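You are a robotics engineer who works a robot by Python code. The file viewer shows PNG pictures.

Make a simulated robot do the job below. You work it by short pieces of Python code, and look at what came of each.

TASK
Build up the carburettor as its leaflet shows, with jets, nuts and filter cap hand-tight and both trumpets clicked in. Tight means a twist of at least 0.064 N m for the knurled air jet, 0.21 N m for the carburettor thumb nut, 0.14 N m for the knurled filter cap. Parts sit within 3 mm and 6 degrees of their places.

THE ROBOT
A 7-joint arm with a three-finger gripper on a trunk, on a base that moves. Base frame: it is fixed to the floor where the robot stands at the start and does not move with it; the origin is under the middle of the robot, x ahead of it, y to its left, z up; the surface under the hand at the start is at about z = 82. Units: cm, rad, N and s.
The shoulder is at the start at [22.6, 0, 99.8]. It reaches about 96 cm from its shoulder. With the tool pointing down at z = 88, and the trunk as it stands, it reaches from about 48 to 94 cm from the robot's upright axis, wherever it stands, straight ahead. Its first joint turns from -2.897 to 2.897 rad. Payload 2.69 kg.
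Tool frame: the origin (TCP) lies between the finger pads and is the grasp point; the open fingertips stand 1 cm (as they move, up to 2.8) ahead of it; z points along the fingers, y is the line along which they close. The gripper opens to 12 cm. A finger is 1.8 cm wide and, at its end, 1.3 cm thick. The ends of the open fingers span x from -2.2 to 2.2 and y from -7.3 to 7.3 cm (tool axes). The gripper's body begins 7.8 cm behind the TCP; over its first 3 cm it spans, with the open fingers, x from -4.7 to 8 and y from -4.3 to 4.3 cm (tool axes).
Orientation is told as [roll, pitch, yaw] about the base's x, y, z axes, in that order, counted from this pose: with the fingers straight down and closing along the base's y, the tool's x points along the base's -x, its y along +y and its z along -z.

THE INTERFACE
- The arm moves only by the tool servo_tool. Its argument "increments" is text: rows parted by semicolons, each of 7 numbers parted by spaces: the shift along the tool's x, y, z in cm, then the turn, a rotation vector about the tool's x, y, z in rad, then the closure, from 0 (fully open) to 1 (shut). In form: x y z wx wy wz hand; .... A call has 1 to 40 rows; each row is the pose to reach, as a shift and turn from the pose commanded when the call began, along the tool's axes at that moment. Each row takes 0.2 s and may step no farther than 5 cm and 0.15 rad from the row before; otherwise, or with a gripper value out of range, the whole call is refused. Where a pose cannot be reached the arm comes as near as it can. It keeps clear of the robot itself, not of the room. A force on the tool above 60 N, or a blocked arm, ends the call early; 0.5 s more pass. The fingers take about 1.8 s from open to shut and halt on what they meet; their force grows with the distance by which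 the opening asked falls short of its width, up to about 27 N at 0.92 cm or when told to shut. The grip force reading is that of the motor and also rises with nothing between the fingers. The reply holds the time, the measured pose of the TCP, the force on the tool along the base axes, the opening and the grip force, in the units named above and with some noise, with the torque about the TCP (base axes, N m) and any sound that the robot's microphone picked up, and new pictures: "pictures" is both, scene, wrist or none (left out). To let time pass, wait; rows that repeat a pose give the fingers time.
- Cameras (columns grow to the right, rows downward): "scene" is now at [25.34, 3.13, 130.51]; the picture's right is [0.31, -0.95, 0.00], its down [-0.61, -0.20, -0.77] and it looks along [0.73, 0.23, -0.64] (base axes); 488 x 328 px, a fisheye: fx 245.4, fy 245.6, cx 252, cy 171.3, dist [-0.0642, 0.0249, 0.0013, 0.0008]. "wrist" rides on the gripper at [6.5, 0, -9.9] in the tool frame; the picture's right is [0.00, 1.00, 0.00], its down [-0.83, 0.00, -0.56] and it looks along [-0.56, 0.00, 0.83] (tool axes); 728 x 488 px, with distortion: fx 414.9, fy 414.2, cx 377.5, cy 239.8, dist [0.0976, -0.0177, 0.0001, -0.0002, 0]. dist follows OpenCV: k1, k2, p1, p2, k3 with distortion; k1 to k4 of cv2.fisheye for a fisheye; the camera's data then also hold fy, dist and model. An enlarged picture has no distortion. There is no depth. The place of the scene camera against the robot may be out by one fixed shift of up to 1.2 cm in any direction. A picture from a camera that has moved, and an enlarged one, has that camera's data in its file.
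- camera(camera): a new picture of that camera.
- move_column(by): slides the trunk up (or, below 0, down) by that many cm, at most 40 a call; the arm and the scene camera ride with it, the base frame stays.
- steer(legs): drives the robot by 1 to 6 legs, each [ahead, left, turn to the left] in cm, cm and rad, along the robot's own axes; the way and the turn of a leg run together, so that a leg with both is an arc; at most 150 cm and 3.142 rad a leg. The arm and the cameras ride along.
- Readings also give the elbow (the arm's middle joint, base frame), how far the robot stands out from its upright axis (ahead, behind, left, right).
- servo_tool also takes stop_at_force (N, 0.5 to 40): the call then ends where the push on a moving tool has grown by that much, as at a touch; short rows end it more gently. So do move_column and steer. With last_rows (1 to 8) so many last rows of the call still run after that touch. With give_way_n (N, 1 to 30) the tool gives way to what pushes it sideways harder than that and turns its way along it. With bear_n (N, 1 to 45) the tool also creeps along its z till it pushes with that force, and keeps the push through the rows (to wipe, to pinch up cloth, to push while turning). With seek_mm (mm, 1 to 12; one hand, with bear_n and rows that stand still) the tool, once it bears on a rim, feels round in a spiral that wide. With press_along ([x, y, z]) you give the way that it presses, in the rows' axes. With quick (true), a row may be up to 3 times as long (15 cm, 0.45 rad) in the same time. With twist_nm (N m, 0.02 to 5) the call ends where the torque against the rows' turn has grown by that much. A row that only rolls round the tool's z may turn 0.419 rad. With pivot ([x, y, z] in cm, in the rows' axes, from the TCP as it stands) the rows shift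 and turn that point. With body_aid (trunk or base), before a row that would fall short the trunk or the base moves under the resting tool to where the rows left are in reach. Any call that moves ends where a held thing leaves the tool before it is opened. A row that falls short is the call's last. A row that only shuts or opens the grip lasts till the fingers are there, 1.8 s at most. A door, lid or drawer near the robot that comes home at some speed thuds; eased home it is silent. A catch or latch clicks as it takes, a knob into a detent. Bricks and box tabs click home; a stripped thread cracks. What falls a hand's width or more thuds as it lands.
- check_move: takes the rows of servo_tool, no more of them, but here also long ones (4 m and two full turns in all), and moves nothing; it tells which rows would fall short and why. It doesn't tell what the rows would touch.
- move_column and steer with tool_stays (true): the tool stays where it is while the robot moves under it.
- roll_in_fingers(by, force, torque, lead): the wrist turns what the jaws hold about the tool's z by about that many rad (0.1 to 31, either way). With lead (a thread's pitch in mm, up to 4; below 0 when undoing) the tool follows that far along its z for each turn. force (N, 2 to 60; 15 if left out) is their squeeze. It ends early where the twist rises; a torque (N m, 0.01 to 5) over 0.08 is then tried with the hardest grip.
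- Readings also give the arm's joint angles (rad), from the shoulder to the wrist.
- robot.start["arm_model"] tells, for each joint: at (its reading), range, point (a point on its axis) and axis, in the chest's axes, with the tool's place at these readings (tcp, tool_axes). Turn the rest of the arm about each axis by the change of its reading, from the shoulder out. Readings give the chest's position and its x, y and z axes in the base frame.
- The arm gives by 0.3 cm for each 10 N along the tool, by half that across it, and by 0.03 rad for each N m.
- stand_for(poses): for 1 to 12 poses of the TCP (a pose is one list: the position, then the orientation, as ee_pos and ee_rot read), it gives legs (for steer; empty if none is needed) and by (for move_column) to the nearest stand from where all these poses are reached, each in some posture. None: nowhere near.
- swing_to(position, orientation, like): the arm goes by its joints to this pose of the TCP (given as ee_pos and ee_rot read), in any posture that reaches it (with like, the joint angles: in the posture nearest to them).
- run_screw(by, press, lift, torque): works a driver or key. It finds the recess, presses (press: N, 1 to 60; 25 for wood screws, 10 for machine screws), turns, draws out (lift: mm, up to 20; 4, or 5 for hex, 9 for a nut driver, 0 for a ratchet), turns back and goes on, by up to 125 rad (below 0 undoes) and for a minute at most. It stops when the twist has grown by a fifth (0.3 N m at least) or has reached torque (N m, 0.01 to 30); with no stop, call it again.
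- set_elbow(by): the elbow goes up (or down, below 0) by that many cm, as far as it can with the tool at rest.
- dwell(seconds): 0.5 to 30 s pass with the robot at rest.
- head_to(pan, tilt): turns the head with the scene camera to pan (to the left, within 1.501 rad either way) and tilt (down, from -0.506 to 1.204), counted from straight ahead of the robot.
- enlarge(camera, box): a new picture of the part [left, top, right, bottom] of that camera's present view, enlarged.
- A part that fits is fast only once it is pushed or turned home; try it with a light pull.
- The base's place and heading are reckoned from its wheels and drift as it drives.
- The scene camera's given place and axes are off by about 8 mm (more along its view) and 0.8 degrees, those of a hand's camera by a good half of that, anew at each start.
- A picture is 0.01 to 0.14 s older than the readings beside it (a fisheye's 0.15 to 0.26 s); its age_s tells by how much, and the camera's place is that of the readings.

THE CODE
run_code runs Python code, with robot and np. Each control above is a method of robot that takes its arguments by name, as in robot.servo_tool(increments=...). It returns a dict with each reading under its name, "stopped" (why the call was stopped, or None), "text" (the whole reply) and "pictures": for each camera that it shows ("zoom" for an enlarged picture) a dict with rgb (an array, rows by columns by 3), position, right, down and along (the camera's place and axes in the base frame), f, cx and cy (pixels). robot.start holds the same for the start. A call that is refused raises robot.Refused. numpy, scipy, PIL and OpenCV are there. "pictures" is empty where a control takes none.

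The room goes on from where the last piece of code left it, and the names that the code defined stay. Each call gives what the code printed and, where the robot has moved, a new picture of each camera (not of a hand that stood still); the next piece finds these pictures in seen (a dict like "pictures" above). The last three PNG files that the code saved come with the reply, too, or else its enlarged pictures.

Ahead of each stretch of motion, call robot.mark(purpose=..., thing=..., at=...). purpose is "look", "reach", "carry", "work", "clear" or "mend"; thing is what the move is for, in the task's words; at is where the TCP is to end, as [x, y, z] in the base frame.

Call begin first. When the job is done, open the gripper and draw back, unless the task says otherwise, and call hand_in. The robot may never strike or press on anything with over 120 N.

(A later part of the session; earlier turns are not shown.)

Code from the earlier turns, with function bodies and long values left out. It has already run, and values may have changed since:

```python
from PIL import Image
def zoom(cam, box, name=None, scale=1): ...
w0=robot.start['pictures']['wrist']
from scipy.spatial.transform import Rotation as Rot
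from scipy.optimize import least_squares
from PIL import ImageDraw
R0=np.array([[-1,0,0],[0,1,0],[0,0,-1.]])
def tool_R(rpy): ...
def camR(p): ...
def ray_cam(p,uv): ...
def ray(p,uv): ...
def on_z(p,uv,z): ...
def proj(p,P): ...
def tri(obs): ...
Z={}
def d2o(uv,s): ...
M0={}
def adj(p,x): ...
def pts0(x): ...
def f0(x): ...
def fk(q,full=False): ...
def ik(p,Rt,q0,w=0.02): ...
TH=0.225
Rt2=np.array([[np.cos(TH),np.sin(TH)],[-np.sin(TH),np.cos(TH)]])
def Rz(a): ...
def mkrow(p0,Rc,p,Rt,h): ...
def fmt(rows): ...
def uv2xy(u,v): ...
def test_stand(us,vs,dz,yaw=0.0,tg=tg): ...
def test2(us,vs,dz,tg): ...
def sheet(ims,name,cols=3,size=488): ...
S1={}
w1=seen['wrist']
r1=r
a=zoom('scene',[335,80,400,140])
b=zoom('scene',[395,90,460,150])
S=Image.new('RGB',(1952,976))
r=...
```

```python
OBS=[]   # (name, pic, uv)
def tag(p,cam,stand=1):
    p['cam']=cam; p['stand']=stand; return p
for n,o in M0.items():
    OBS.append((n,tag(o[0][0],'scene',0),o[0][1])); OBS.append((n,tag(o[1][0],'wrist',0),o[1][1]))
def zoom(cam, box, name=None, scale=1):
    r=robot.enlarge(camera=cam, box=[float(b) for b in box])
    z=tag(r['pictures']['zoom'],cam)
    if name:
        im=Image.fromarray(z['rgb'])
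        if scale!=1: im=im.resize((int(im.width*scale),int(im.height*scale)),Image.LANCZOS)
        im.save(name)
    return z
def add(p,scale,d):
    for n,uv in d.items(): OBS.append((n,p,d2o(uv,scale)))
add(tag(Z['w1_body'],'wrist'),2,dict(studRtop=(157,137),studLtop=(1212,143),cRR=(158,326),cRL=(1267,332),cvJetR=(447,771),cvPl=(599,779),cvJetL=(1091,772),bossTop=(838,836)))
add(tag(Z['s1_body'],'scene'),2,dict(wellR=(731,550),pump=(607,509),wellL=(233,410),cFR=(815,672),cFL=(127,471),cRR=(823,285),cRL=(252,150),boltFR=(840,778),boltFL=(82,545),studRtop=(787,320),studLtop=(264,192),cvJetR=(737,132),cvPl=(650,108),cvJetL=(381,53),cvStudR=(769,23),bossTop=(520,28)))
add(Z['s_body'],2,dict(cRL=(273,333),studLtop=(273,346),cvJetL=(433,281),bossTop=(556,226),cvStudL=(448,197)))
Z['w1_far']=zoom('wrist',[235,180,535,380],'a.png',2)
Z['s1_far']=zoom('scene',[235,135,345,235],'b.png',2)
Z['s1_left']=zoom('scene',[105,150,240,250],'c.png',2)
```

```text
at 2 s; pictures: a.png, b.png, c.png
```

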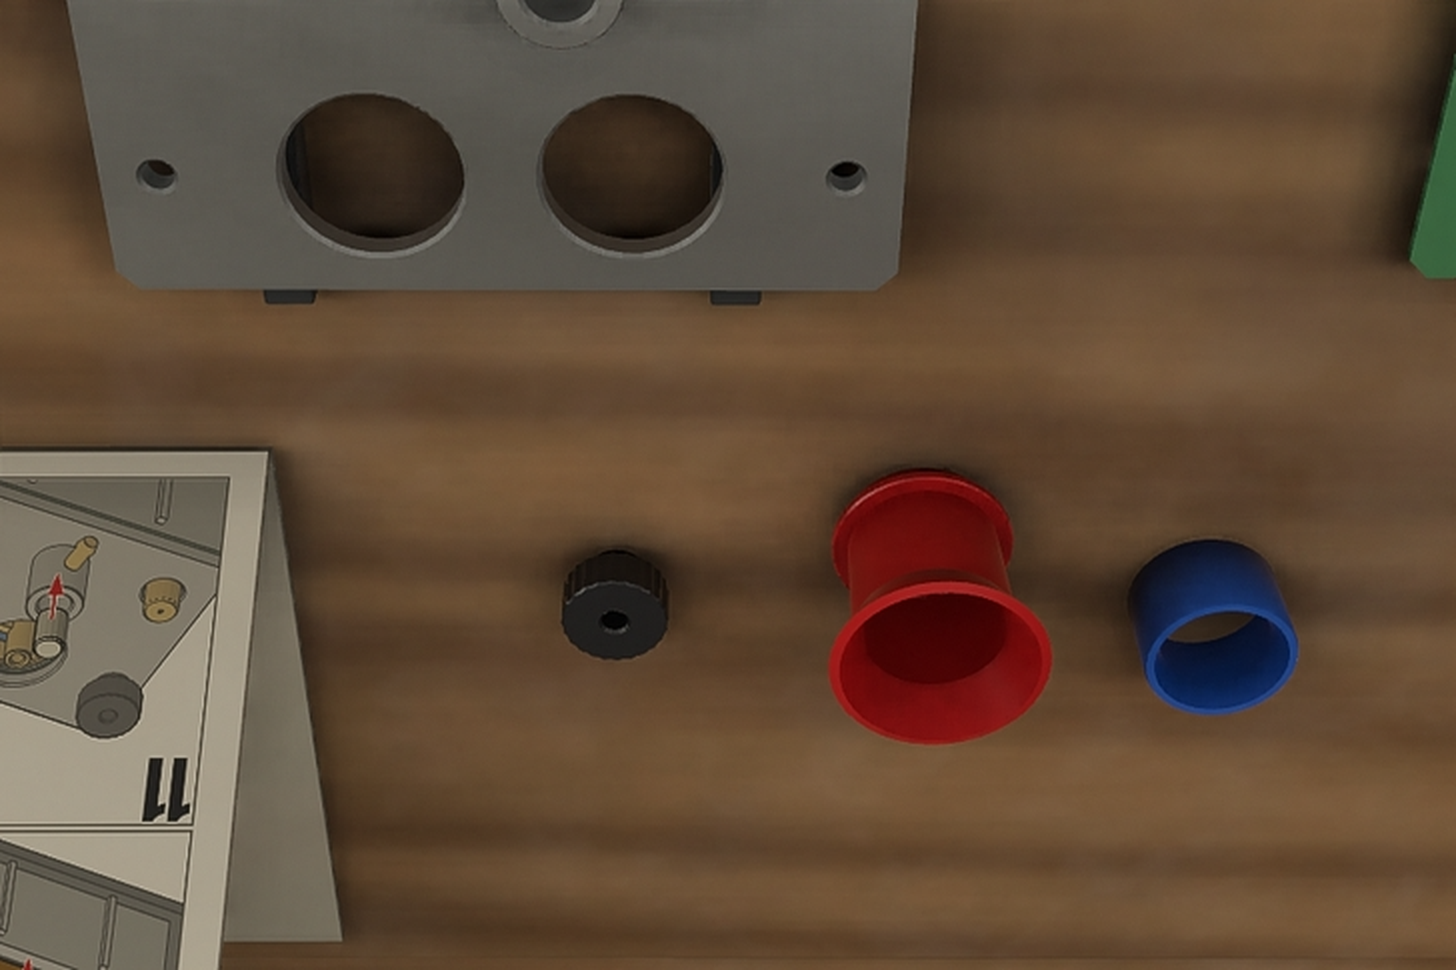

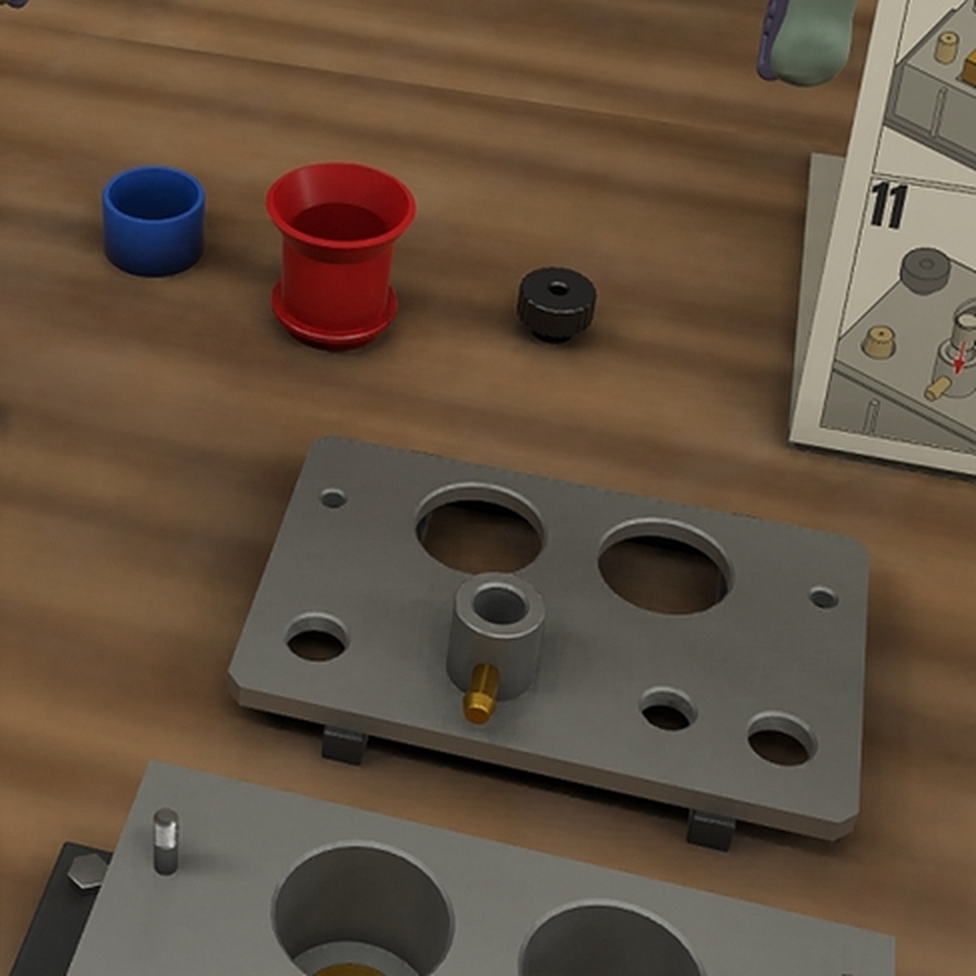

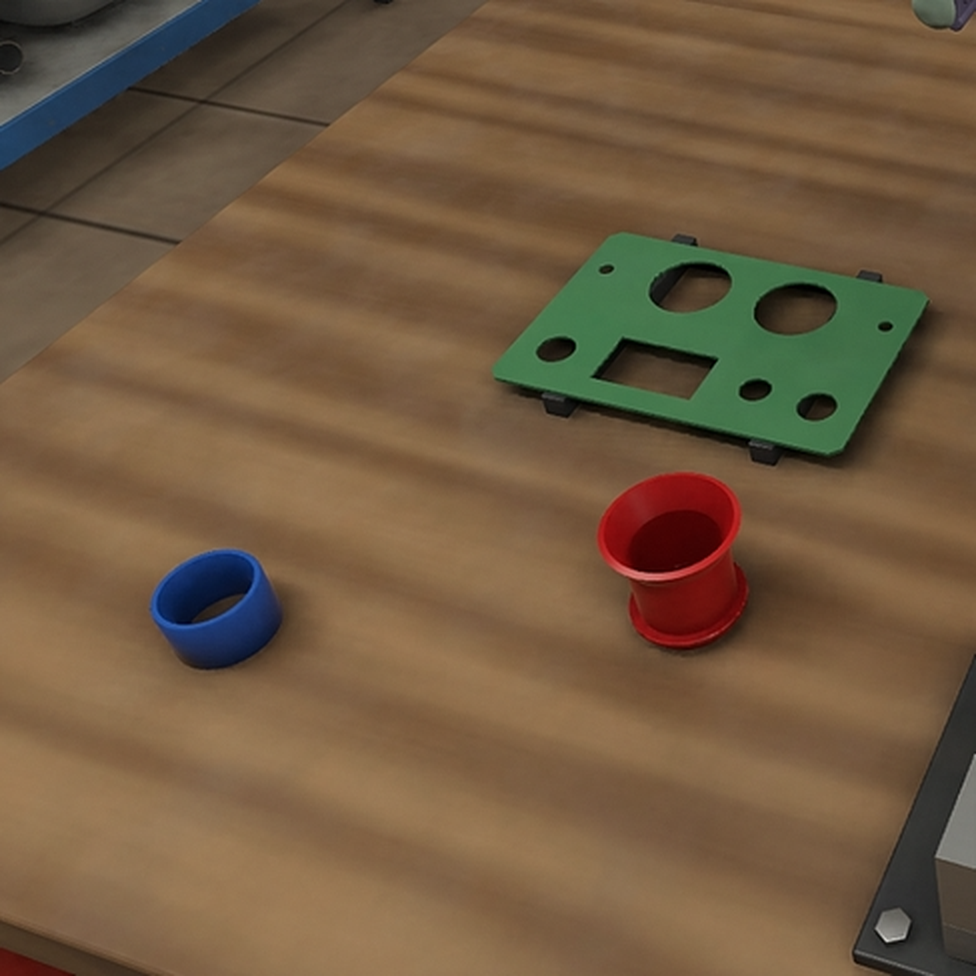

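```python
add(Z['w1_far'],2,dict(cvStudR=(157,176),cvStudL=(846,178),nutB=(614,620),ventB=(1222,660),trB=(941,661)))
add(Z['s1_far'],2,dict(cvStudR=(823,598),cvStudL=(333,497),nutB=(559,288),ventB=(154,193),trB=(341,205),cvJetL=(317,636),cvPl=(668,708),cvJetR=(782,738)))
add(Z['s1_left'],2,dict(ventA=(206,589),trA=(670,527)))
for k in S1: tag(S1[k],'scene',0)
add(S1['ventA'],1,dict(ventA=(251,219))); add(S1['trA'],1,dict(trA=(730-488,190))); add(S1['ventB'],1,dict(ventB=(1226-976,230),trB=(1356-976,208)))
CAL=np.zeros(15)
def fix(p,cal=None):
    cal=CAL if cal is None else cal
    d=cal[:6] if p['cam']=='wrist' else cal[6:12]
    R=camR(p); U,_,Vt=np.linalg.svd(R); R=U@Vt
    o=np.array(p['position'],float)+R@d[:3]; R=R@Rot.from_rotvec(d[3:]).as_matrix()
    if p.get('stand',1)==0:
        Q=Rz(cal[14]); o=Q@o+[cal[12],cal[13],0]; R=Q@R
    q=dict(p); q['position']=o; q['right'],q['down'],q['along']=R.T
    return q
FLAT=[['wellR','pump','wellL','cFR','cFL','cRR','cRL'],['boltFR','boltFL','boltRR'],['nutA','nutB'],['tube1','tube2'],['jet1','jet2'],['rackFR','rackRL'],['studRtop','studLtop'],['cvJetR','cvPl','cvJetL','cvStudR','cvStudL'],['ventA','ventB'],['trA','trB']]
def BA(verbose=True,show=None):
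    global CAL,PT
    names=sorted({n for n,_,_ in OBS if sum(1 for m,_,_ in OBS if m==n)>1})
    ob=[o for o in OBS if o[0] in names]
    pics=list({id(o[1]):o[1] for o in ob}.values()); pi={id(p):i for i,p in enumerate(pics)}
    I=np.array([pi[id(o[1])] for o in ob]); J=np.array([names.index(o[0]) for o in ob])
    N=np.array([ray_cam(o[1],o[2])[0,:2] for o in ob])
    X0=np.array([tri([(fix(p),uv) for m,p,uv in ob if m==n])[0] for n in names])
    sig=np.array([np.hypot(0.5/o[1]['f'],0.0003) for o in ob])
    def rep(x):
        X=x[15:].reshape(-1,3); F=[fix(p,x[:15]) for p in pics]
        O=np.array([f['position'] for f in F]); Rm=np.array([camR(f) for f in F])
        c=np.einsum('ni,nij->nj',X[J]-O[I],Rm[I])
        return X,(c[:,:2]/c[:,2:]-N),c[:,2]
    def f(x):
        X,e,_=rep(x); r=list((e/sig[:,None]).ravel())
        r+=list(x[:3]/0.3)+list(x[3:6]/0.006)+list(x[6:9]/0.9)+list(x[9:12]/0.01)+list(x[12:14]/0.4)+[x[14]/0.008]
        for g in FLAT:
            zz=np.array([X[names.index(a),2] for a in g if a in names])
            if len(zz)>1: r+=list((zz-zz.mean())/0.02)
        return np.array(r)
    s=least_squares(f,np.r_[CAL,X0.ravel()],loss='soft_l1',f_scale=2,x_scale='jac')
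    CAL=s.x[:15]; X,e,dep=rep(s.x); PT=dict(zip(names,X))
    cov=np.linalg.pinv(s.jac.T@s.jac); sd=np.sqrt(np.diag(cov))
    if verbose:
        print('CAL',np.round(CAL,4).tolist()); print('sd ',np.round(sd[:15],4).tolist())
        en=np.linalg.norm(e,axis=1)/sig; print('rms',np.sqrt((en**2).mean()/2).round(2))
        for k in np.argsort(-en)[:5]: print('  worst',ob[k][0],ob[k][1]['cam'],ob[k][1].get('stand'),en[k].round(1),'mm',(10*e[k]*dep[k]).round(2))
        for n in (show or names):
            if n in PT: print(n,PT[n],'uv',Rt2@PT[n][:2],'sd',sd[15+3*names.index(n):18+3*names.index(n)])
BA()
```

```text
CAL [-0.0529, 0.103, -0.1452, 0.0044, 0.0024, -0.0027, -0.4037, 1.1068, 1.937, 0.007, 0.0029, 0.0087, -0.0463, -0.1231, 0.0048]
sd  [0.2863, 0.297, 0.3067, 0.0023, 0.003, 0.0042, 0.3048, 0.3321, 0.4254, 0.0018, 0.004, 0.0034, 0.2321, 0.3521, 0.0007]
rms 0.77
  worst studRtop scene 1 3.4 mm [0.83 0.64]
  worst cRR wrist 0 3.1 mm [-0.41  0.68]
  worst studRtop wrist 1 2.5 mm [ 0.41 -0.09]
  worst cFR scene 0 2.4 mm [-0.72  0.3 ]
  worst pump scene 0 2.2 mm [-0.43  0.63]
boltFL [57.196 38.046 83.063] uv [64.243 24.326] sd [0.309 0.3   0.662]
boltFR [62.172 17.024 83.073] uv [64.403  2.724] sd [0.323 0.377 0.662]
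boltRR [73.532 19.721 83.071] uv [76.078  2.819] sd [0.392 0.361 0.663]
bossTop [79.95  33.944 86.748] uv [85.508 15.251] sd [0.443 0.309 0.618]
cFL [57.373 36.146 88.866] uv [63.992 22.435] sd [0.304 0.294 0.586]
cFR [61.467 18.82  88.878] uv [64.116  4.632] sd [0.314 0.36  0.586]
cRL [68.609 38.835 88.859] uv [75.544 22.549] sd [0.339 0.304 0.586]
cRR [72.681 21.455 88.87 ] uv [75.636  4.699] sd [0.375 0.345 0.586]
cap [ 80.999 -11.221  83.675] uv [ 76.454 -29.009] sd [0.515 0.732 0.664]
cvJetL [78.602 38.915 83.955] uv [85.303 20.397] sd [0.428 0.318 0.651]
cvJetR [81.719 25.81  83.951] uv [85.417  6.928] sd [0.464 0.331 0.651]
cvPl [81.173 28.937 83.954] uv [85.583 10.098] sd [0.457 0.317 0.651]
cvStudL [84.308 41.177 83.945] uv [91.37 21.33] sd [0.494 0.339 0.651]
cvStudR [87.81  26.34  83.946] uv [91.473  6.085] sd [0.537 0.34  0.651]
filter [89.932 -7.785 84.013] uv [ 85.929 -27.653] sd [0.623 0.696 0.669]
floattab [88.294  5.789 85.663] uv [ 87.36  -14.056] sd [0.597 0.522 0.656]
jet1 [66.267 -0.687 85.836] uv [ 64.443 -15.454] sd [0.367 0.582 0.627]
jet2 [67.293 -5.046 85.837] uv [ 64.471 -19.932] sd [0.383 0.639 0.627]
nutA [74.109  3.2   83.932] uv [ 72.955 -13.415] sd [0.412 0.538 0.655]
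nutB [98.403 38.985 83.93 ] uv [104.62   16.048] sd [0.676 0.363 0.655]
plunger [88.356 11.375 86.414] uv [88.667 -8.624] sd [0.599 0.461 0.65 ]
pump [62.862 24.629 88.878] uv [66.773  9.983] sd [0.312 0.317 0.586]
rackFR [66.276 -7.577 83.644] uv [ 62.915 -22.172] sd [0.386 0.673 0.655]
rackRL [65.238 10.511 83.641] uv [65.938 -4.309] sd [0.341 0.446 0.656]
spring [99.443 -7.852 83.914] uv [ 95.185 -29.84 ] sd [0.765 0.711 0.681]
studLtop [66.034 36.899 90.669] uv [72.602 21.237] sd [0.323 0.295 0.564]
studRtop [69.523 22.009 90.675] uv [72.681  5.943] sd [0.348 0.338 0.564]
trA [63.876 52.766 87.236] uv [74.038 37.184] sd [0.333 0.418 0.615]
trB [94.853 46.31  87.238] uv [102.794  23.981] sd [0.637 0.396 0.614]
tube1 [64.13   7.987 85.742] uv [64.295 -6.523] sd [0.34  0.474 0.628]
tube2 [65.131  3.67  85.747] uv [ 64.308 -10.953] sd [0.353 0.526 0.628]
ventA [54.078 68.429 84.322] uv [67.982 54.639] sd [0.362 0.607 0.653]
ventB [95.749 54.517 84.321] uv [105.499  31.78 ] sd [0.659 0.475 0.653]
wellL [60.324 34.619 88.87 ] uv [66.527 20.288] sd [0.304 0.291 0.586]
wellR [63.422 21.484 88.875] uv [66.617  6.793] sd [0.317 0.338 0.586]
at 2 s; pictures: none, as the robot has not moved
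```

```python
XS=[]
def addX(rr,pp):
    Rt=tool_R(rr['ee_rot']); XS.append((Rt.T@(np.array(pp['position'])-np.array(rr['ee_pos'])),Rt.T@camR(pp)))
addX(robot.start,w0); addX(r1,w1)
def Xg():
    return np.mean([a for a,b in XS],0), Rot.from_matrix([b for a,b in XS]).mean().as_matrix()
XT,XR=Xg()
def tool_of(p):
    U,_,Vt=np.linalg.svd(camR(p)); Rt=U@Vt@XR.T
    return np.array(p['position'])-Rt@XT, Rt
def rpy(Rt): return Rot.from_matrix(Rt@R0.T).as_euler('xyz')
def now():
    p=tag(robot.camera(camera='wrist')['pictures']['wrist'],'wrist'); return tool_of(p)
HAND=0.0; LOG=[]
def polyline(P,rad):
    P=[np.array(p,float) for p in P]; out=[P[0]]
    for i in range(1,len(P)-1):
        a,b,c=P[i-1:i+2]; la,lc=np.linalg.norm(b-a),np.linalg.norm(c-b)
        ra=min(rad,la*(0.7 if i==1 else 0.5)); rc=min(rad*2,lc*0.5) if i<len(P)-2 else min(rad,lc*0.7)
        A=b+(a-b)/la*ra; Cc=b+(c-b)/lc*rc
        for t in np.linspace(0,1,12): out.append((1-t)**2*A+2*t*(1-t)*b+t*t*Cc)
    out.append(P[-1]); return np.array(out)
def plan(p0,Rs,way,Rt=None,hand=None,v=4.2,acc=1.4,rad=3.0,rot=(0,1),hs=(0,0.8),hold=0,nmin=2):
    Q=polyline([p0]+list(way),rad); s=np.r_[0,np.cumsum(np.linalg.norm(np.diff(Q,axis=0),axis=1))]; Ls=s[-1]
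    rv=np.zeros(3) if Rt is None else Rot.from_matrix(Rs.T@Rt).as_rotvec()
    h=HAND if hand is None else hand
    sm=lambda x,a: (lambda y: y*y*(3-2*y)*0.5+y*0.5)(np.clip((x-a[0])/(a[1]-a[0]),0,1))
    for n in range(nmin,80):
        k=np.arange(n)+0.5; w=np.minimum(np.minimum(k,n-k)*acc,v); 
        if w.sum()<Ls: continue
        f=np.cumsum(w)/w.sum(); fr=sm(f,rot)
        if np.max(np.diff(np.r_[0,fr]))*np.linalg.norm(rv)<=0.14: break
    rows=[]
    for i in range(n):
        p=np.array([np.interp(f[i]*Ls,s,Q[:,j]) for j in range(3)])
        rows.append(np.r_[Rs.T@(p-p0),rv*fr[i],HAND+(h-HAND)*sm((i+1)/n,hs)])
    return rows+[rows[-1]]*hold,h
def rep(r,p=None):
    s='t %.1f w %.2f ff %.1f F %s T %s'%(r['time_s'],r['gripper_width'],r['finger_force'],r['contact_force'],r['ft_torque'])
    if r['stopped']: s+=' STOPPED: '+str(r['stopped'])
    known=('time_s','ee_pos','ee_rot','contact_force','ft_torque','gripper_width','finger_force','joint angles','elbow','trunk travel','robot x','stands out','chest','head pan')
    ex=[l for l in r['text'].split('\n') if not l.startswith(known)]
    pp,Rt=now()
    print('TCP',pp,'rpy',rpy(Rt).round(4).tolist(),s,'q7',r['joint angles'][6],'chest',r['chest position'],ex if ex else '')
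def send(rows,h,**kw):
    global HAND
    r=robot.servo_tool(increments=fmt(rows),**kw); HAND=h
    w=tag(robot.camera(camera='wrist')['pictures']['wrist'],'wrist'); addX(r,w); LOG.append((r,w)); rep(r)
    return r
def go(way,yaw=None,hand=None,Rt=None,check=True,kw={},**k):
    p0,Rs=now()
    if yaw is not None: Rt=tool_R([0,0,yaw])
    rows,h=plan(p0,Rs,way,Rt,hand,**k)
    if check:
        t=robot.check_move(increments=fmt(rows))['text']
        if 'every row' not in t: raise Exception(t)
    return send(rows,h,**kw)
robot.mark(purpose='reach', thing='blue venturi', at=[54.1,68.4,92.5])
r=go([[55,66.5,100],[54.1,68.4,92.5]],yaw=TH+0.5,hand=0.5,rad=5)
```

```text
TCP [53.88  68.451 92.332] rpy [0.0037, 0.0024, 0.7249] t 5.1 w 6.07 ff 0.1 F [0.2, -0.3, -0.1] T [-0.02, 0.06, -0.01] q7 -1.812 chest [28.49, 15.79, 99.83] ["joints allow a turn about the tool's z of: [4.887, -1.222]"]
at 5 s; pictures: scene, wrist
```

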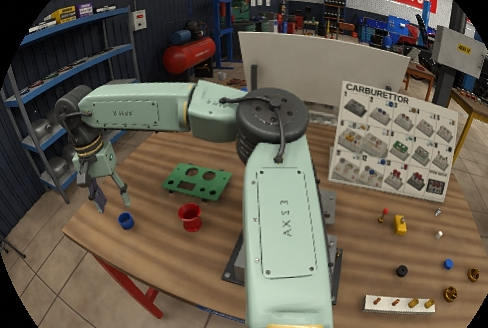

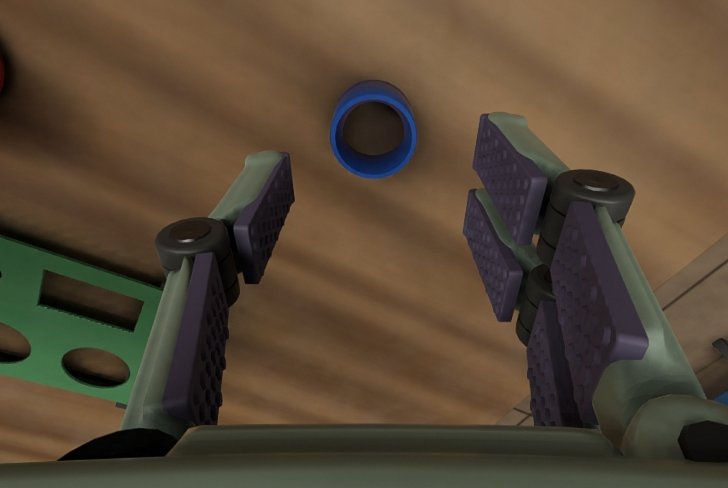

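```python
Z['w2_v']=zoom('wrist',[225,60,560,300],'a.png',2)
Z['s2_h']=zoom('scene',[75,165,145,235],'b.png',2)
Z['w2_g']=zoom('wrist',[0,220,260,400],'c.png',2)
```

```text
at 5 s; pictures: a.png, b.png, c.png
```

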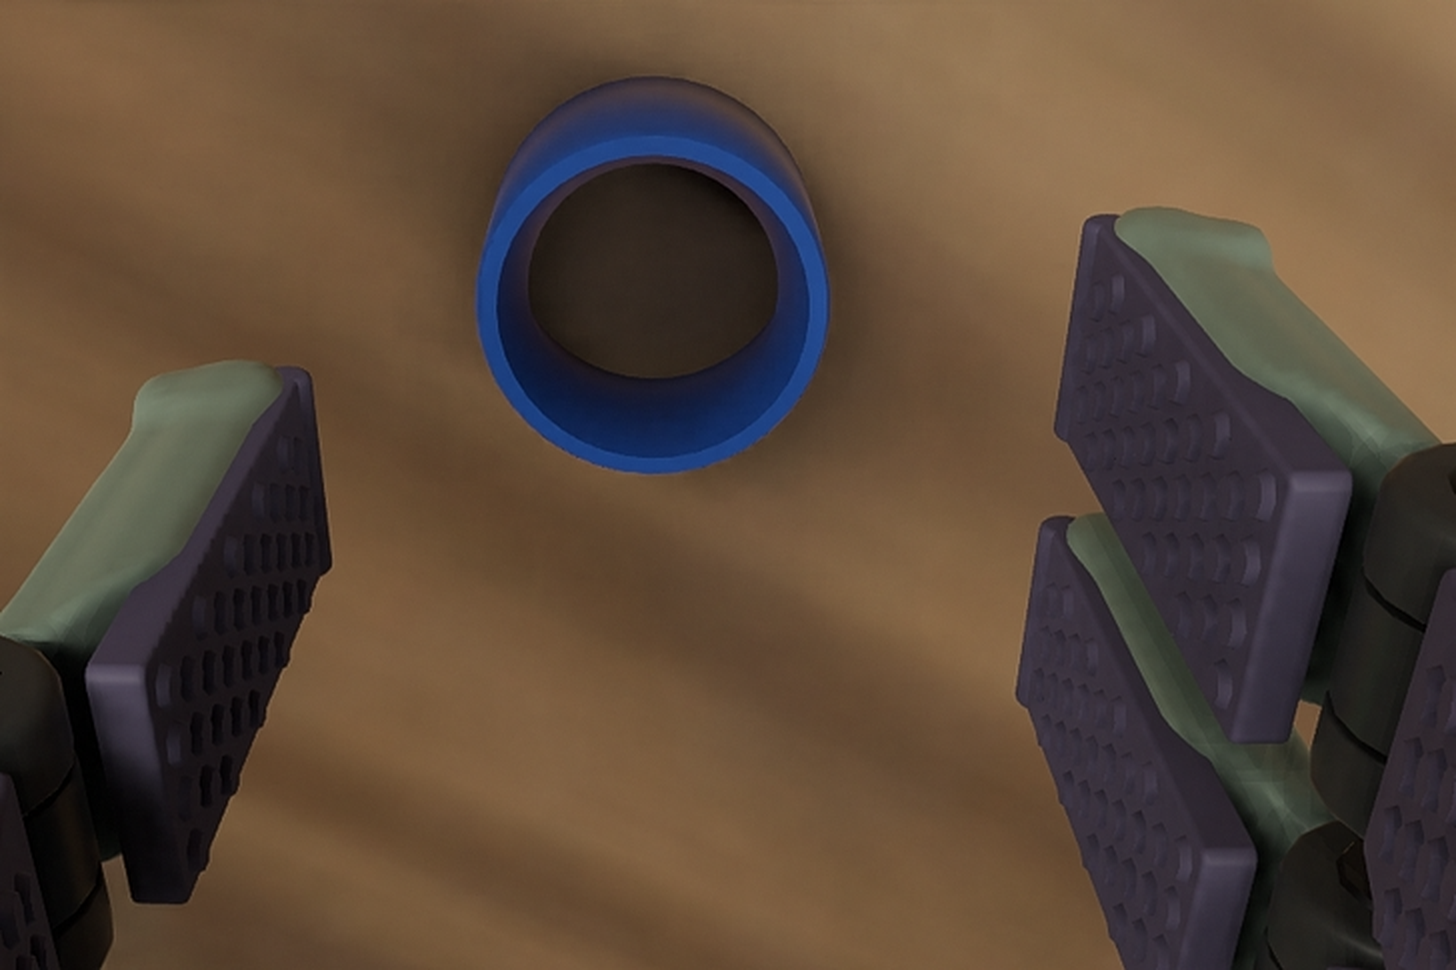

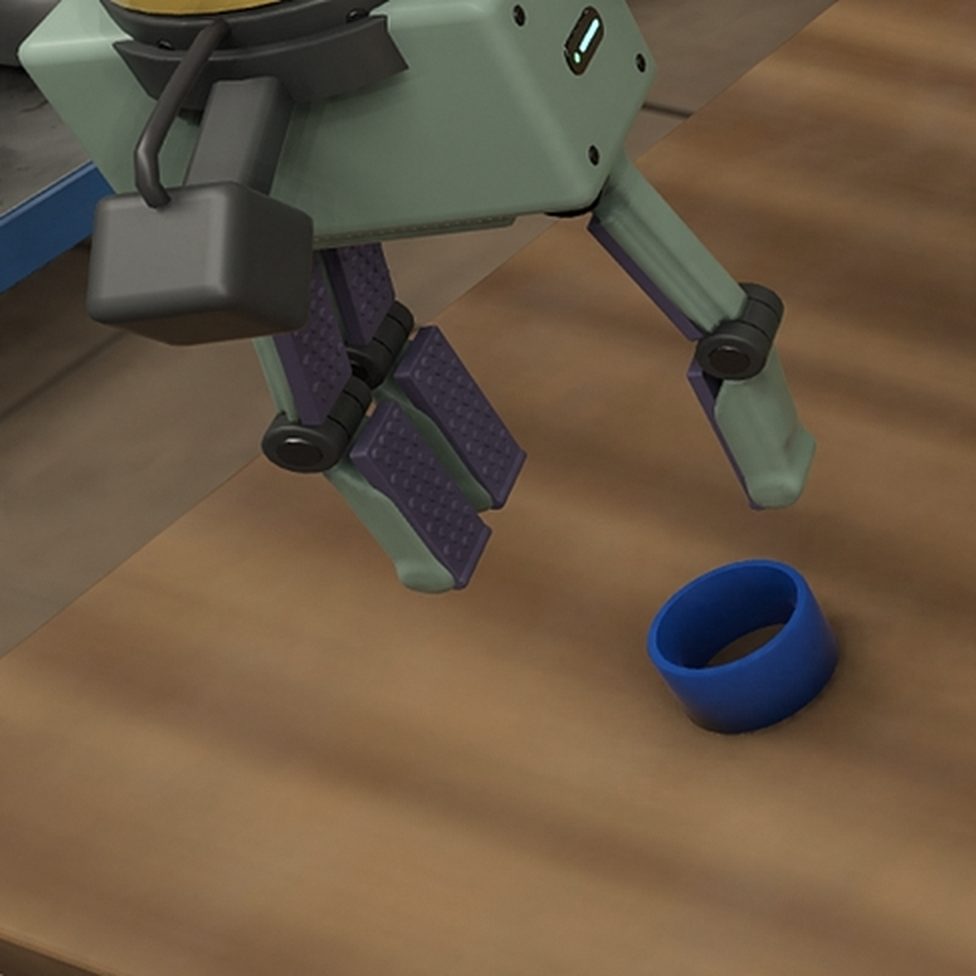

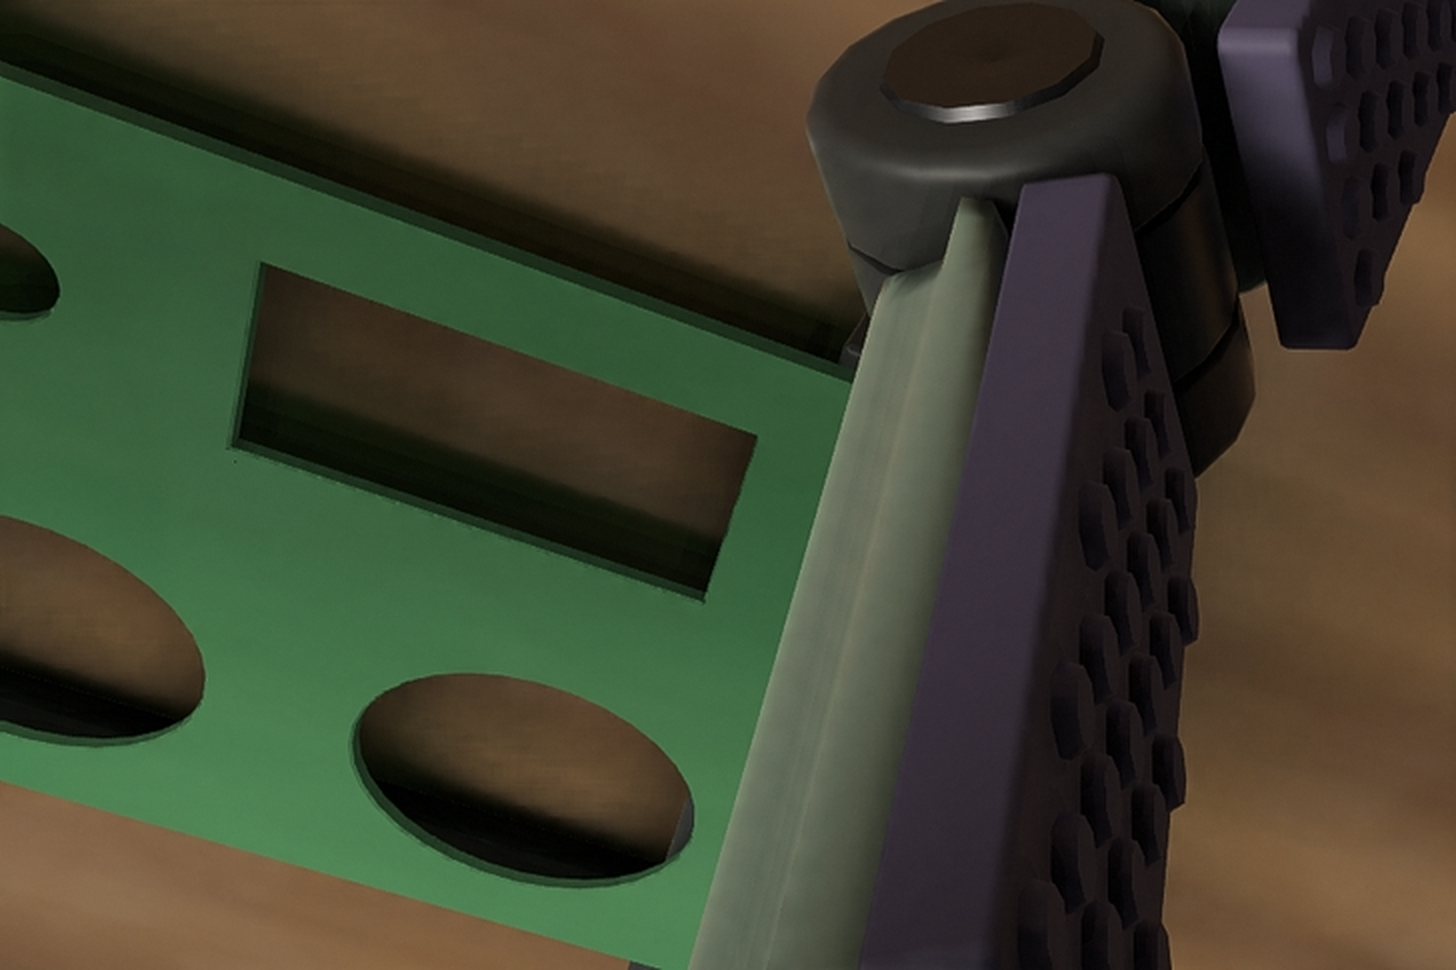

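```python
from scipy.ndimage import map_coordinates, gaussian_filter
def fitc(P,r0=None):
    P=np.array(P)[:,:2]; c=P.mean(0)
    if r0 is None:
        s=least_squares(lambda x: np.linalg.norm(P-x[:2],axis=1)-x[2],np.r_[c,np.linalg.norm(P-c,axis=1).mean()],loss='soft_l1',f_scale=0.008)
        return s.x[:2],s.x[2],np.median(np.abs(s.fun))
    s=least_squares(lambda x: np.linalg.norm(P-x[:2],axis=1)-r0,c,loss='soft_l1',f_scale=0.008); return s.x,r0,np.median(np.abs(s.fun))
def man(p,scale,uvs,z):
    q=fix(p); P=on_z(q,d2o(uvs,scale),z); c,r,e=fitc(P); return np.r_[c,z],r,e
def ring(c,r,n=72,a0=0,a1=2*np.pi):
    a=np.linspace(a0,a1,n); return np.array(c)+r*np.c_[np.cos(a),np.sin(a),0*a]
def circ(p,c,r,band=0.06,mask=None,it=2,r0=None,feat=None):
    q=fix(p); c=np.array(c,float); img=p['rgb'].astype(float)
    img=np.sqrt(img) if feat is None else feat(img)[...,None]
    G=[gaussian_filter(img[...,k],0.8) for k in range(img.shape[2])]; H,W=G[0].shape
    for _ in range(it):
        P=[]
        for a in np.linspace(0,2*np.pi,90,endpoint=False):
            d=np.array([np.cos(a),np.sin(a),0]); t=np.linspace(r-band,r+band,41); uv=proj(q,c+t[:,None]*d)
            if uv.min()<2 or uv[:,0].max()>W-3 or uv[:,1].max()>H-3: continue
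            if mask is not None and not mask(*uv[20]): continue
            V=np.array([map_coordinates(g,[uv[:,1],uv[:,0]],order=1) for g in G]); g=np.gradient(V,axis=1)
            g=np.linalg.norm(g,axis=0) if feat is None else np.maximum(g[0],0)
            k=np.argmax(g)
            if 1<k<39:
                lo,hi=max(k-4,0),min(k+5,41); w=np.maximum(g[lo:hi]-0.6*g[k],0); P.append(c+d*(w@t[lo:hi])/w.sum())
        cc,r,e=fitc(P,r0); c[:2]=cc
    return c,r,e,len(P)
def addc(n,p,c): OBS.append((n,p,proj(fix(p),c)))
def overlay(p,curves,name,scale=2,col=(0,255,0)):
    im=Image.fromarray(p['rgb']); im=im.resize((int(im.width*scale),int(im.height*scale)),Image.LANCZOS); D=ImageDraw.Draw(im); q=fix(p)
    for Cv in curves:
        for u,v in (np.atleast_2d(proj(q,Cv))+0.5)*scale-0.5: D.ellipse([u-1,v-1,u+1,v+1],fill=col)
    if name: im.save(name)
    return im
c,rr,e=man(Z['w2_v'],2,[(477,300),(829,297),(652,136),(652,473)],84.32); print(c,rr,e)
c,rr,e,n=circ(Z['w2_v'],c,rr); print(c,rr,e,n); addc('ventA',Z['w2_v'],c)
c,rr,e=man(Z['s2_h'],2,[(647,645),(808,590),(765,560),(690,676),(700,578),(770,645)],84.32); print(c,rr,e)
add(Z['w2_g'],2,dict(gFR=(260,263),gFL=(757,436),gRL=(705,603),gRR=(228,449)))
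add(Z['s1_left'],2,dict(gFR=(690,400),gFL=(590,376),gRL=(622,338),gRR=(720,358)))
add(S1['trA'],1,dict(gFR=(761-488,109),gFL=(641-488,105),gRL=(676-488,66),gRR=(790-488,69)))
FLAT.append(['gFR','gFL','gRL','gRR'])
add(Z['w2_v'],2,dict(f1o=(1086,218),f1i=(1056,433),f2i=(1043,521),f2o=(1017,697)))
add(Z['s2_h'],2,dict(f1o=(468,586),f1i=(492,530),f2i=(503,505),f2o=(526,456)))
BA(show=['ventA','gFR','wellR','rackFR','nutA'])
p,Rt=tool_of(Z['w2_v'])
for n in ['f1o','f1i','f2i','f2o']: print(n,Rt.T@(PT[n]-p))
```

```text
[53.955 68.262 84.32 ] 1.9275043477896732 0.012184130308342755
[53.962 68.257 84.32 ] 1.9264840232273108 0.005303088754651242 89
[54.098 68.48  84.32 ] 1.9491179716842428 0.029654689915580068
CAL [-0.1489, 0.3637, 0.0043, 0.0037, 0.0029, -0.0048, -0.1811, 1.0041, 2.0292, 0.0076, 0.0019, 0.0068, -0.0344, -0.1769, 0.0048]
sd  [0.2423, 0.2675, 0.2729, 0.002, 0.0021, 0.003, 0.1676, 0.293, 0.2237, 0.0016, 0.0028, 0.0024, 0.0864, 0.0684, 0.0006]
rms 0.75
  worst studRtop scene 1 3.4 mm [0.82 0.64]
  worst cRR wrist 0 3.1 mm [-0.46  0.67]
  worst studRtop wrist 1 2.7 mm [ 0.44 -0.09]
  worst cFR scene 0 2.4 mm [-0.74  0.3 ]
  worst gFR scene 0 2.2 mm [-0.46  0.53]
ventA [54.296 68.429 84.202] uv [68.195 54.59 ] sd [0.236 0.259 0.315]
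gFR [72.786 60.259 82.944] uv [84.396 42.501] sd [0.253 0.297 0.314]
wellR [63.794 21.391 88.746] uv [66.958  6.619] sd [0.188 0.243 0.321]
rackFR [66.728 -7.799 83.507] uv [ 63.306 -22.489] sd [0.215 0.26  0.334]
nutA [74.576  3.044 83.793] uv [ 73.376 -13.671] sd [0.212 0.28  0.334]
f1o [2.422 2.989 2.727]
f1i [0.696 2.983 2.657]
f2i [-0.078  2.97   2.614]
f2o [-1.841  2.979  2.65 ]
at 5 s; pictures: none, as the robot has not moved
```

```python
TP=[]  # tool-fixed points seen by a camera: (pic, uv, X_tool, toolpose)
pw=tool_of(Z['w2_v'])
for pic,d in [(Z['w2_v'],[((1086,218),(2.13,3.04,2.64)),((1056,433),(0.41,3.04,2.64)),((1043,521),(-0.41,3.04,2.64)),((1017,697),(-2.13,3.04,2.64)),((312,372),(0.86,-3.04,2.64)),((331,570),(-0.86,-3.04,2.64))]),(Z['s2_h'],[((468,586),(2.13,3.04,2.64)),((492,530),(0.41,3.04,2.64)),((503,505),(-0.41,3.04,2.64)),((526,456),(-2.13,3.04,2.64))])]:
    for uv,X in d: TP.append((pic,d2o(uv,2),pw[0]+pw[1]@np.array(X)))
OBS[:]=[o for o in OBS if not o[0].startswith(('f1','f2'))]
def BA(verbose=True,show=None):
    global CAL,PT,RES
    from collections import Counter
    cnt=Counter(o[0] for o in OBS); names=sorted(n for n in cnt if cnt[n]>1)
    ob=[o for o in OBS if o[0] in names]
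    al=[(o[1],o[2]) for o in ob]+[(t[0],t[1]) for t in TP]; no=len(ob)
    pics=list({id(a[0]):a[0] for a in al}.values()); pi={id(p):i for i,p in enumerate(pics)}
    I=np.array([pi[id(a[0])] for a in al]); J=np.array([names.index(o[0]) for o in ob])
    N=np.array([ray_cam(a[0],a[1])[0,:2] for a in al]); XTP=np.array([t[2] for t in TP])
    X0=np.array([tri([(fix(p),uv) for m,p,uv in ob if m==n])[0] for n in names])
    sig=np.array([np.hypot(0.5/a[0]['f'],0.0004)*(1.5 if a[0].get('stand',1)==0 else 1) for a in al]); sig[no:]=[0.005 if t[0]['cam']=='wrist' else 0.0015 for t in TP]
    Rp=np.array([camR(fix(p,np.zeros(15))) for p in pics]); Op=np.array([p['position'] for p in pics],float)
    isw=np.array([p['cam']=='wrist' for p in pics]); is0=np.array([p.get('stand',1)==0 for p in pics])
    FL=[[names.index(a) for a in g if a in names] for g in FLAT]
    def rp(x):
        X=x[15:].reshape(-1,3)
        dt=np.where(isw[:,None],x[:3],x[6:9]); dR=np.where(isw[:,None,None],Rot.from_rotvec(x[3:6]).as_matrix(),Rot.from_rotvec(x[9:12]).as_matrix())
        O=Op+np.einsum('nij,nj->ni',Rp,dt); Rm=Rp@dR; Q=Rz(x[14])
        O=np.where(is0[:,None],O@Q.T+[x[12],x[13],0],O); Rm=np.where(is0[:,None,None],Q@Rm,Rm)
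        c=np.einsum('ni,nij->nj',np.r_[X[J],XTP]-O[I],Rm[I])
        return X,(c[:,:2]/c[:,2:]-N),c[:,2]
    def f(x):
        X,e,_=rp(x); r=[(e/sig[:,None]).ravel(),x[:3]/0.3,x[3:6]/0.006,x[6:9]/1.2,x[9:12]/0.01,x[12:14]/0.4,[x[14]/0.008]]
        for g in FL:
            if len(g)>1: r.append((X[g,2]-X[g,2].mean())/0.02)
        return np.concatenate(r)
    s=least_squares(f,np.r_[CAL,X0.ravel()],loss='soft_l1',f_scale=2,x_scale='jac')
    CAL=s.x[:15]; X,e,dep=rp(s.x); PT=dict(zip(names,X)); RES=[(o[0],o[1],10*e[k]*dep[k]) for k,o in enumerate(ob)]
    sd=np.sqrt(np.diag(np.linalg.pinv(s.jac.T@s.jac)))
    if verbose:
        print('CAL',np.round(CAL,4).tolist()); print('sd ',np.round(sd[:15],4).tolist())
        en=np.linalg.norm(e,axis=1)/sig; print('rms',np.sqrt((en**2).mean()/2).round(2),'toolpts',en[no:].round(1))
        for k in np.argsort(-en[:no])[:4]: print('  worst',ob[k][0],ob[k][1]['cam'],ob[k][1].get('stand'),en[k].round(1),'mm',(10*e[k]*dep[k]).round(2))
        for n in (show or names):
            if n in PT: print(n,PT[n],'uv',Rt2@PT[n][:2],'sd',sd[15+3*names.index(n):18+3*names.index(n)])
BA(show=['ventA','gFR','wellR','rackFR','nutA','studRtop','studLtop'])
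zt=PT['ventA'][2]
c,rr,e,n=circ(Z['w2_v'],PT['ventA'],1.93); print(c,rr,e,n)
# rack bottom = table
print('table',tri([(fix(Z['s_right']),d2o((647,831),2)),(fix(Z['w_rack']),d2o((140,226),1.5))]))
im1=overlay(Z['s2_h'],[ring(c,rr),ring(c-[0,0,2.4],rr)],'a.png')
for nm,pic,uvs in [('boreR',Z['w1_body'],[(373,95),(651,120),(528,271),(405,2),(590,2)]),('boreL',Z['w1_body'],[(751,110),(1026,120),(888,272),(790,8),(985,8)]),('boreR',Z['s1_body'],[(535,305),(682,330),(600,257),(615,380)]),('boreL',Z['s1_body'],[(345,270),(487,272),(415,212),(416,329)])]:
    print(nm,man(pic,2,uvs,PT['wellR'][2]))
```

```text
CAL [-0.1387, 0.6262, 0.0137, 0.0034, 0.0032, -0.0042, -0.1197, 0.7952, 2.0141, 0.0081, 0.0016, 0.0071, -0.1034, -0.2183, 0.0049]
sd  [0.035, 0.043, 0.0777, 0.0025, 0.0015, 0.0015, 0.0796, 0.0982, 0.0834, 0.002, 0.0015, 0.0015, 0.0914, 0.0628, 0.0008]
rms 0.55 toolpts [0.8 0.1 0.3 0.3 0.6 0.6 0.6 0.3 0.4 0.2]
  worst studRtop scene 1 2.8 mm [0.76 0.51]
  worst cRR wrist 0 2.1 mm [-0.47  0.75]
  worst cRL scene 1 2.0 mm [ 0.14 -0.76]
  worst cvStudR scene 1 1.5 mm [ 0.27 -0.54]
ventA [54.482 68.617 84.252] uv [68.417 54.732] sd [0.035 0.05  0.088]
gFR [72.999 60.411 83.021] uv [84.637 42.602] sd [0.057 0.063 0.082]
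wellR [64.011 21.421 88.775] uv [67.177  6.6  ] sd [0.067 0.052 0.128]
rackFR [66.94  -7.858 83.526] uv [ 63.499 -22.595] sd [0.124 0.131 0.183]
nutA [74.813  3.017 83.823] uv [ 73.6   -13.751] sd [0.107 0.107 0.172]
studRtop [70.158 21.973 90.62 ] uv [73.292  5.766] sd [0.069 0.053 0.128]
studLtop [66.609 36.972 90.614] uv [73.179 21.179] sd [0.059 0.047 0.128]
[54.482 68.617 84.252] 1.9512053296179142 0.005547589981150902 88
table (array([66.941, -7.854, 81.888]), array([0.09, 0.09]))
boreR (array([69.053, 26.665, 88.775]), np.float64(2.128281281779653), np.float64(0.005831925149877293))
boreL (array([67.7  , 32.304, 88.775]), np.float64(2.1268851778254194), np.float64(0.003805295427340649))
boreR (array([69.043, 26.635, 88.775]), np.float64(2.1141340231110366), np.float64(0.023884812111484743))
boreL (array([67.674, 32.263, 88.775]), np.float64(2.132365304147594), np.float64(0.023375277365764724))
at 5 s; pictures: a.png
```

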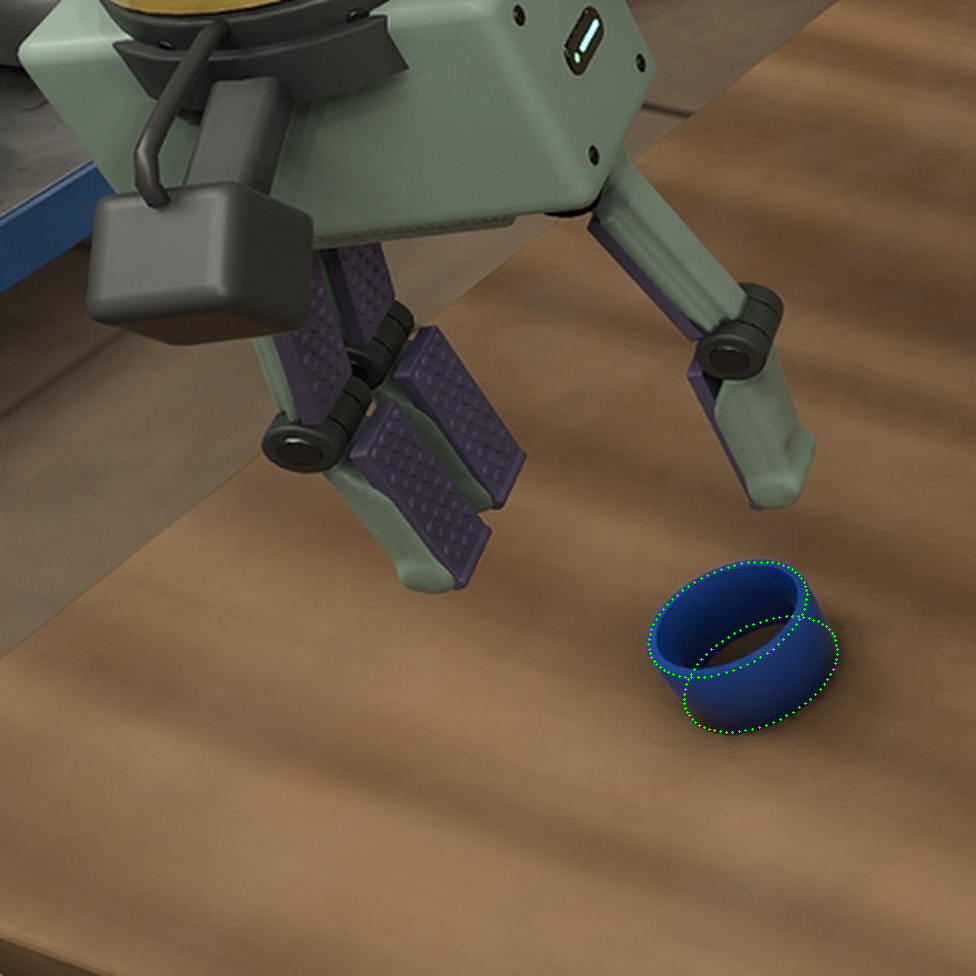

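```python
def H(w): return float(np.clip(1-(w-0.05)/11.98,0,1))
def pick(target,w_open,w_grip,yaw=None,way=[],**k):
    global HAND
    p0,Rs=now(); Rt=tool_R([0,0,rpy(Rs)[2] if yaw is None else yaw])
    rows,h=plan(p0,Rs,list(way)+[target],Rt,H(w_open),v=k.get('v',2.5),acc=k.get('acc',0.9),rot=(0,0.7),hs=(0,0.6))
    last=rows[-1].copy(); rows.append(last.copy()); last[6]=H(w_grip); rows+=[last]
    return send(rows,H(w_grip))
robot.mark(purpose='reach', thing='blue venturi', at=[54.48,68.62,86.1])
r=pick([54.48,68.62,86.1],5.2,3.4)
Z['w3']=zoom('wrist',[225,100,560,340],'a.png',2)
```

```text
TCP [54.676 68.652 86.403] rpy [-0.007, -0.0024, 0.7249] t 7.3 w 3.92 ff 14.3 F [0.0, -0.2, 0.0] T [-0.03, -0.03, -0.03] q7 -1.799 chest [28.49, 15.79, 99.83] ['mean force: [0.07, -0.23, 0.1]', "joints allow a turn about the tool's z of: [4.887, -1.222]"]
at 7 s; pictures: scene, wrist, a.png
```

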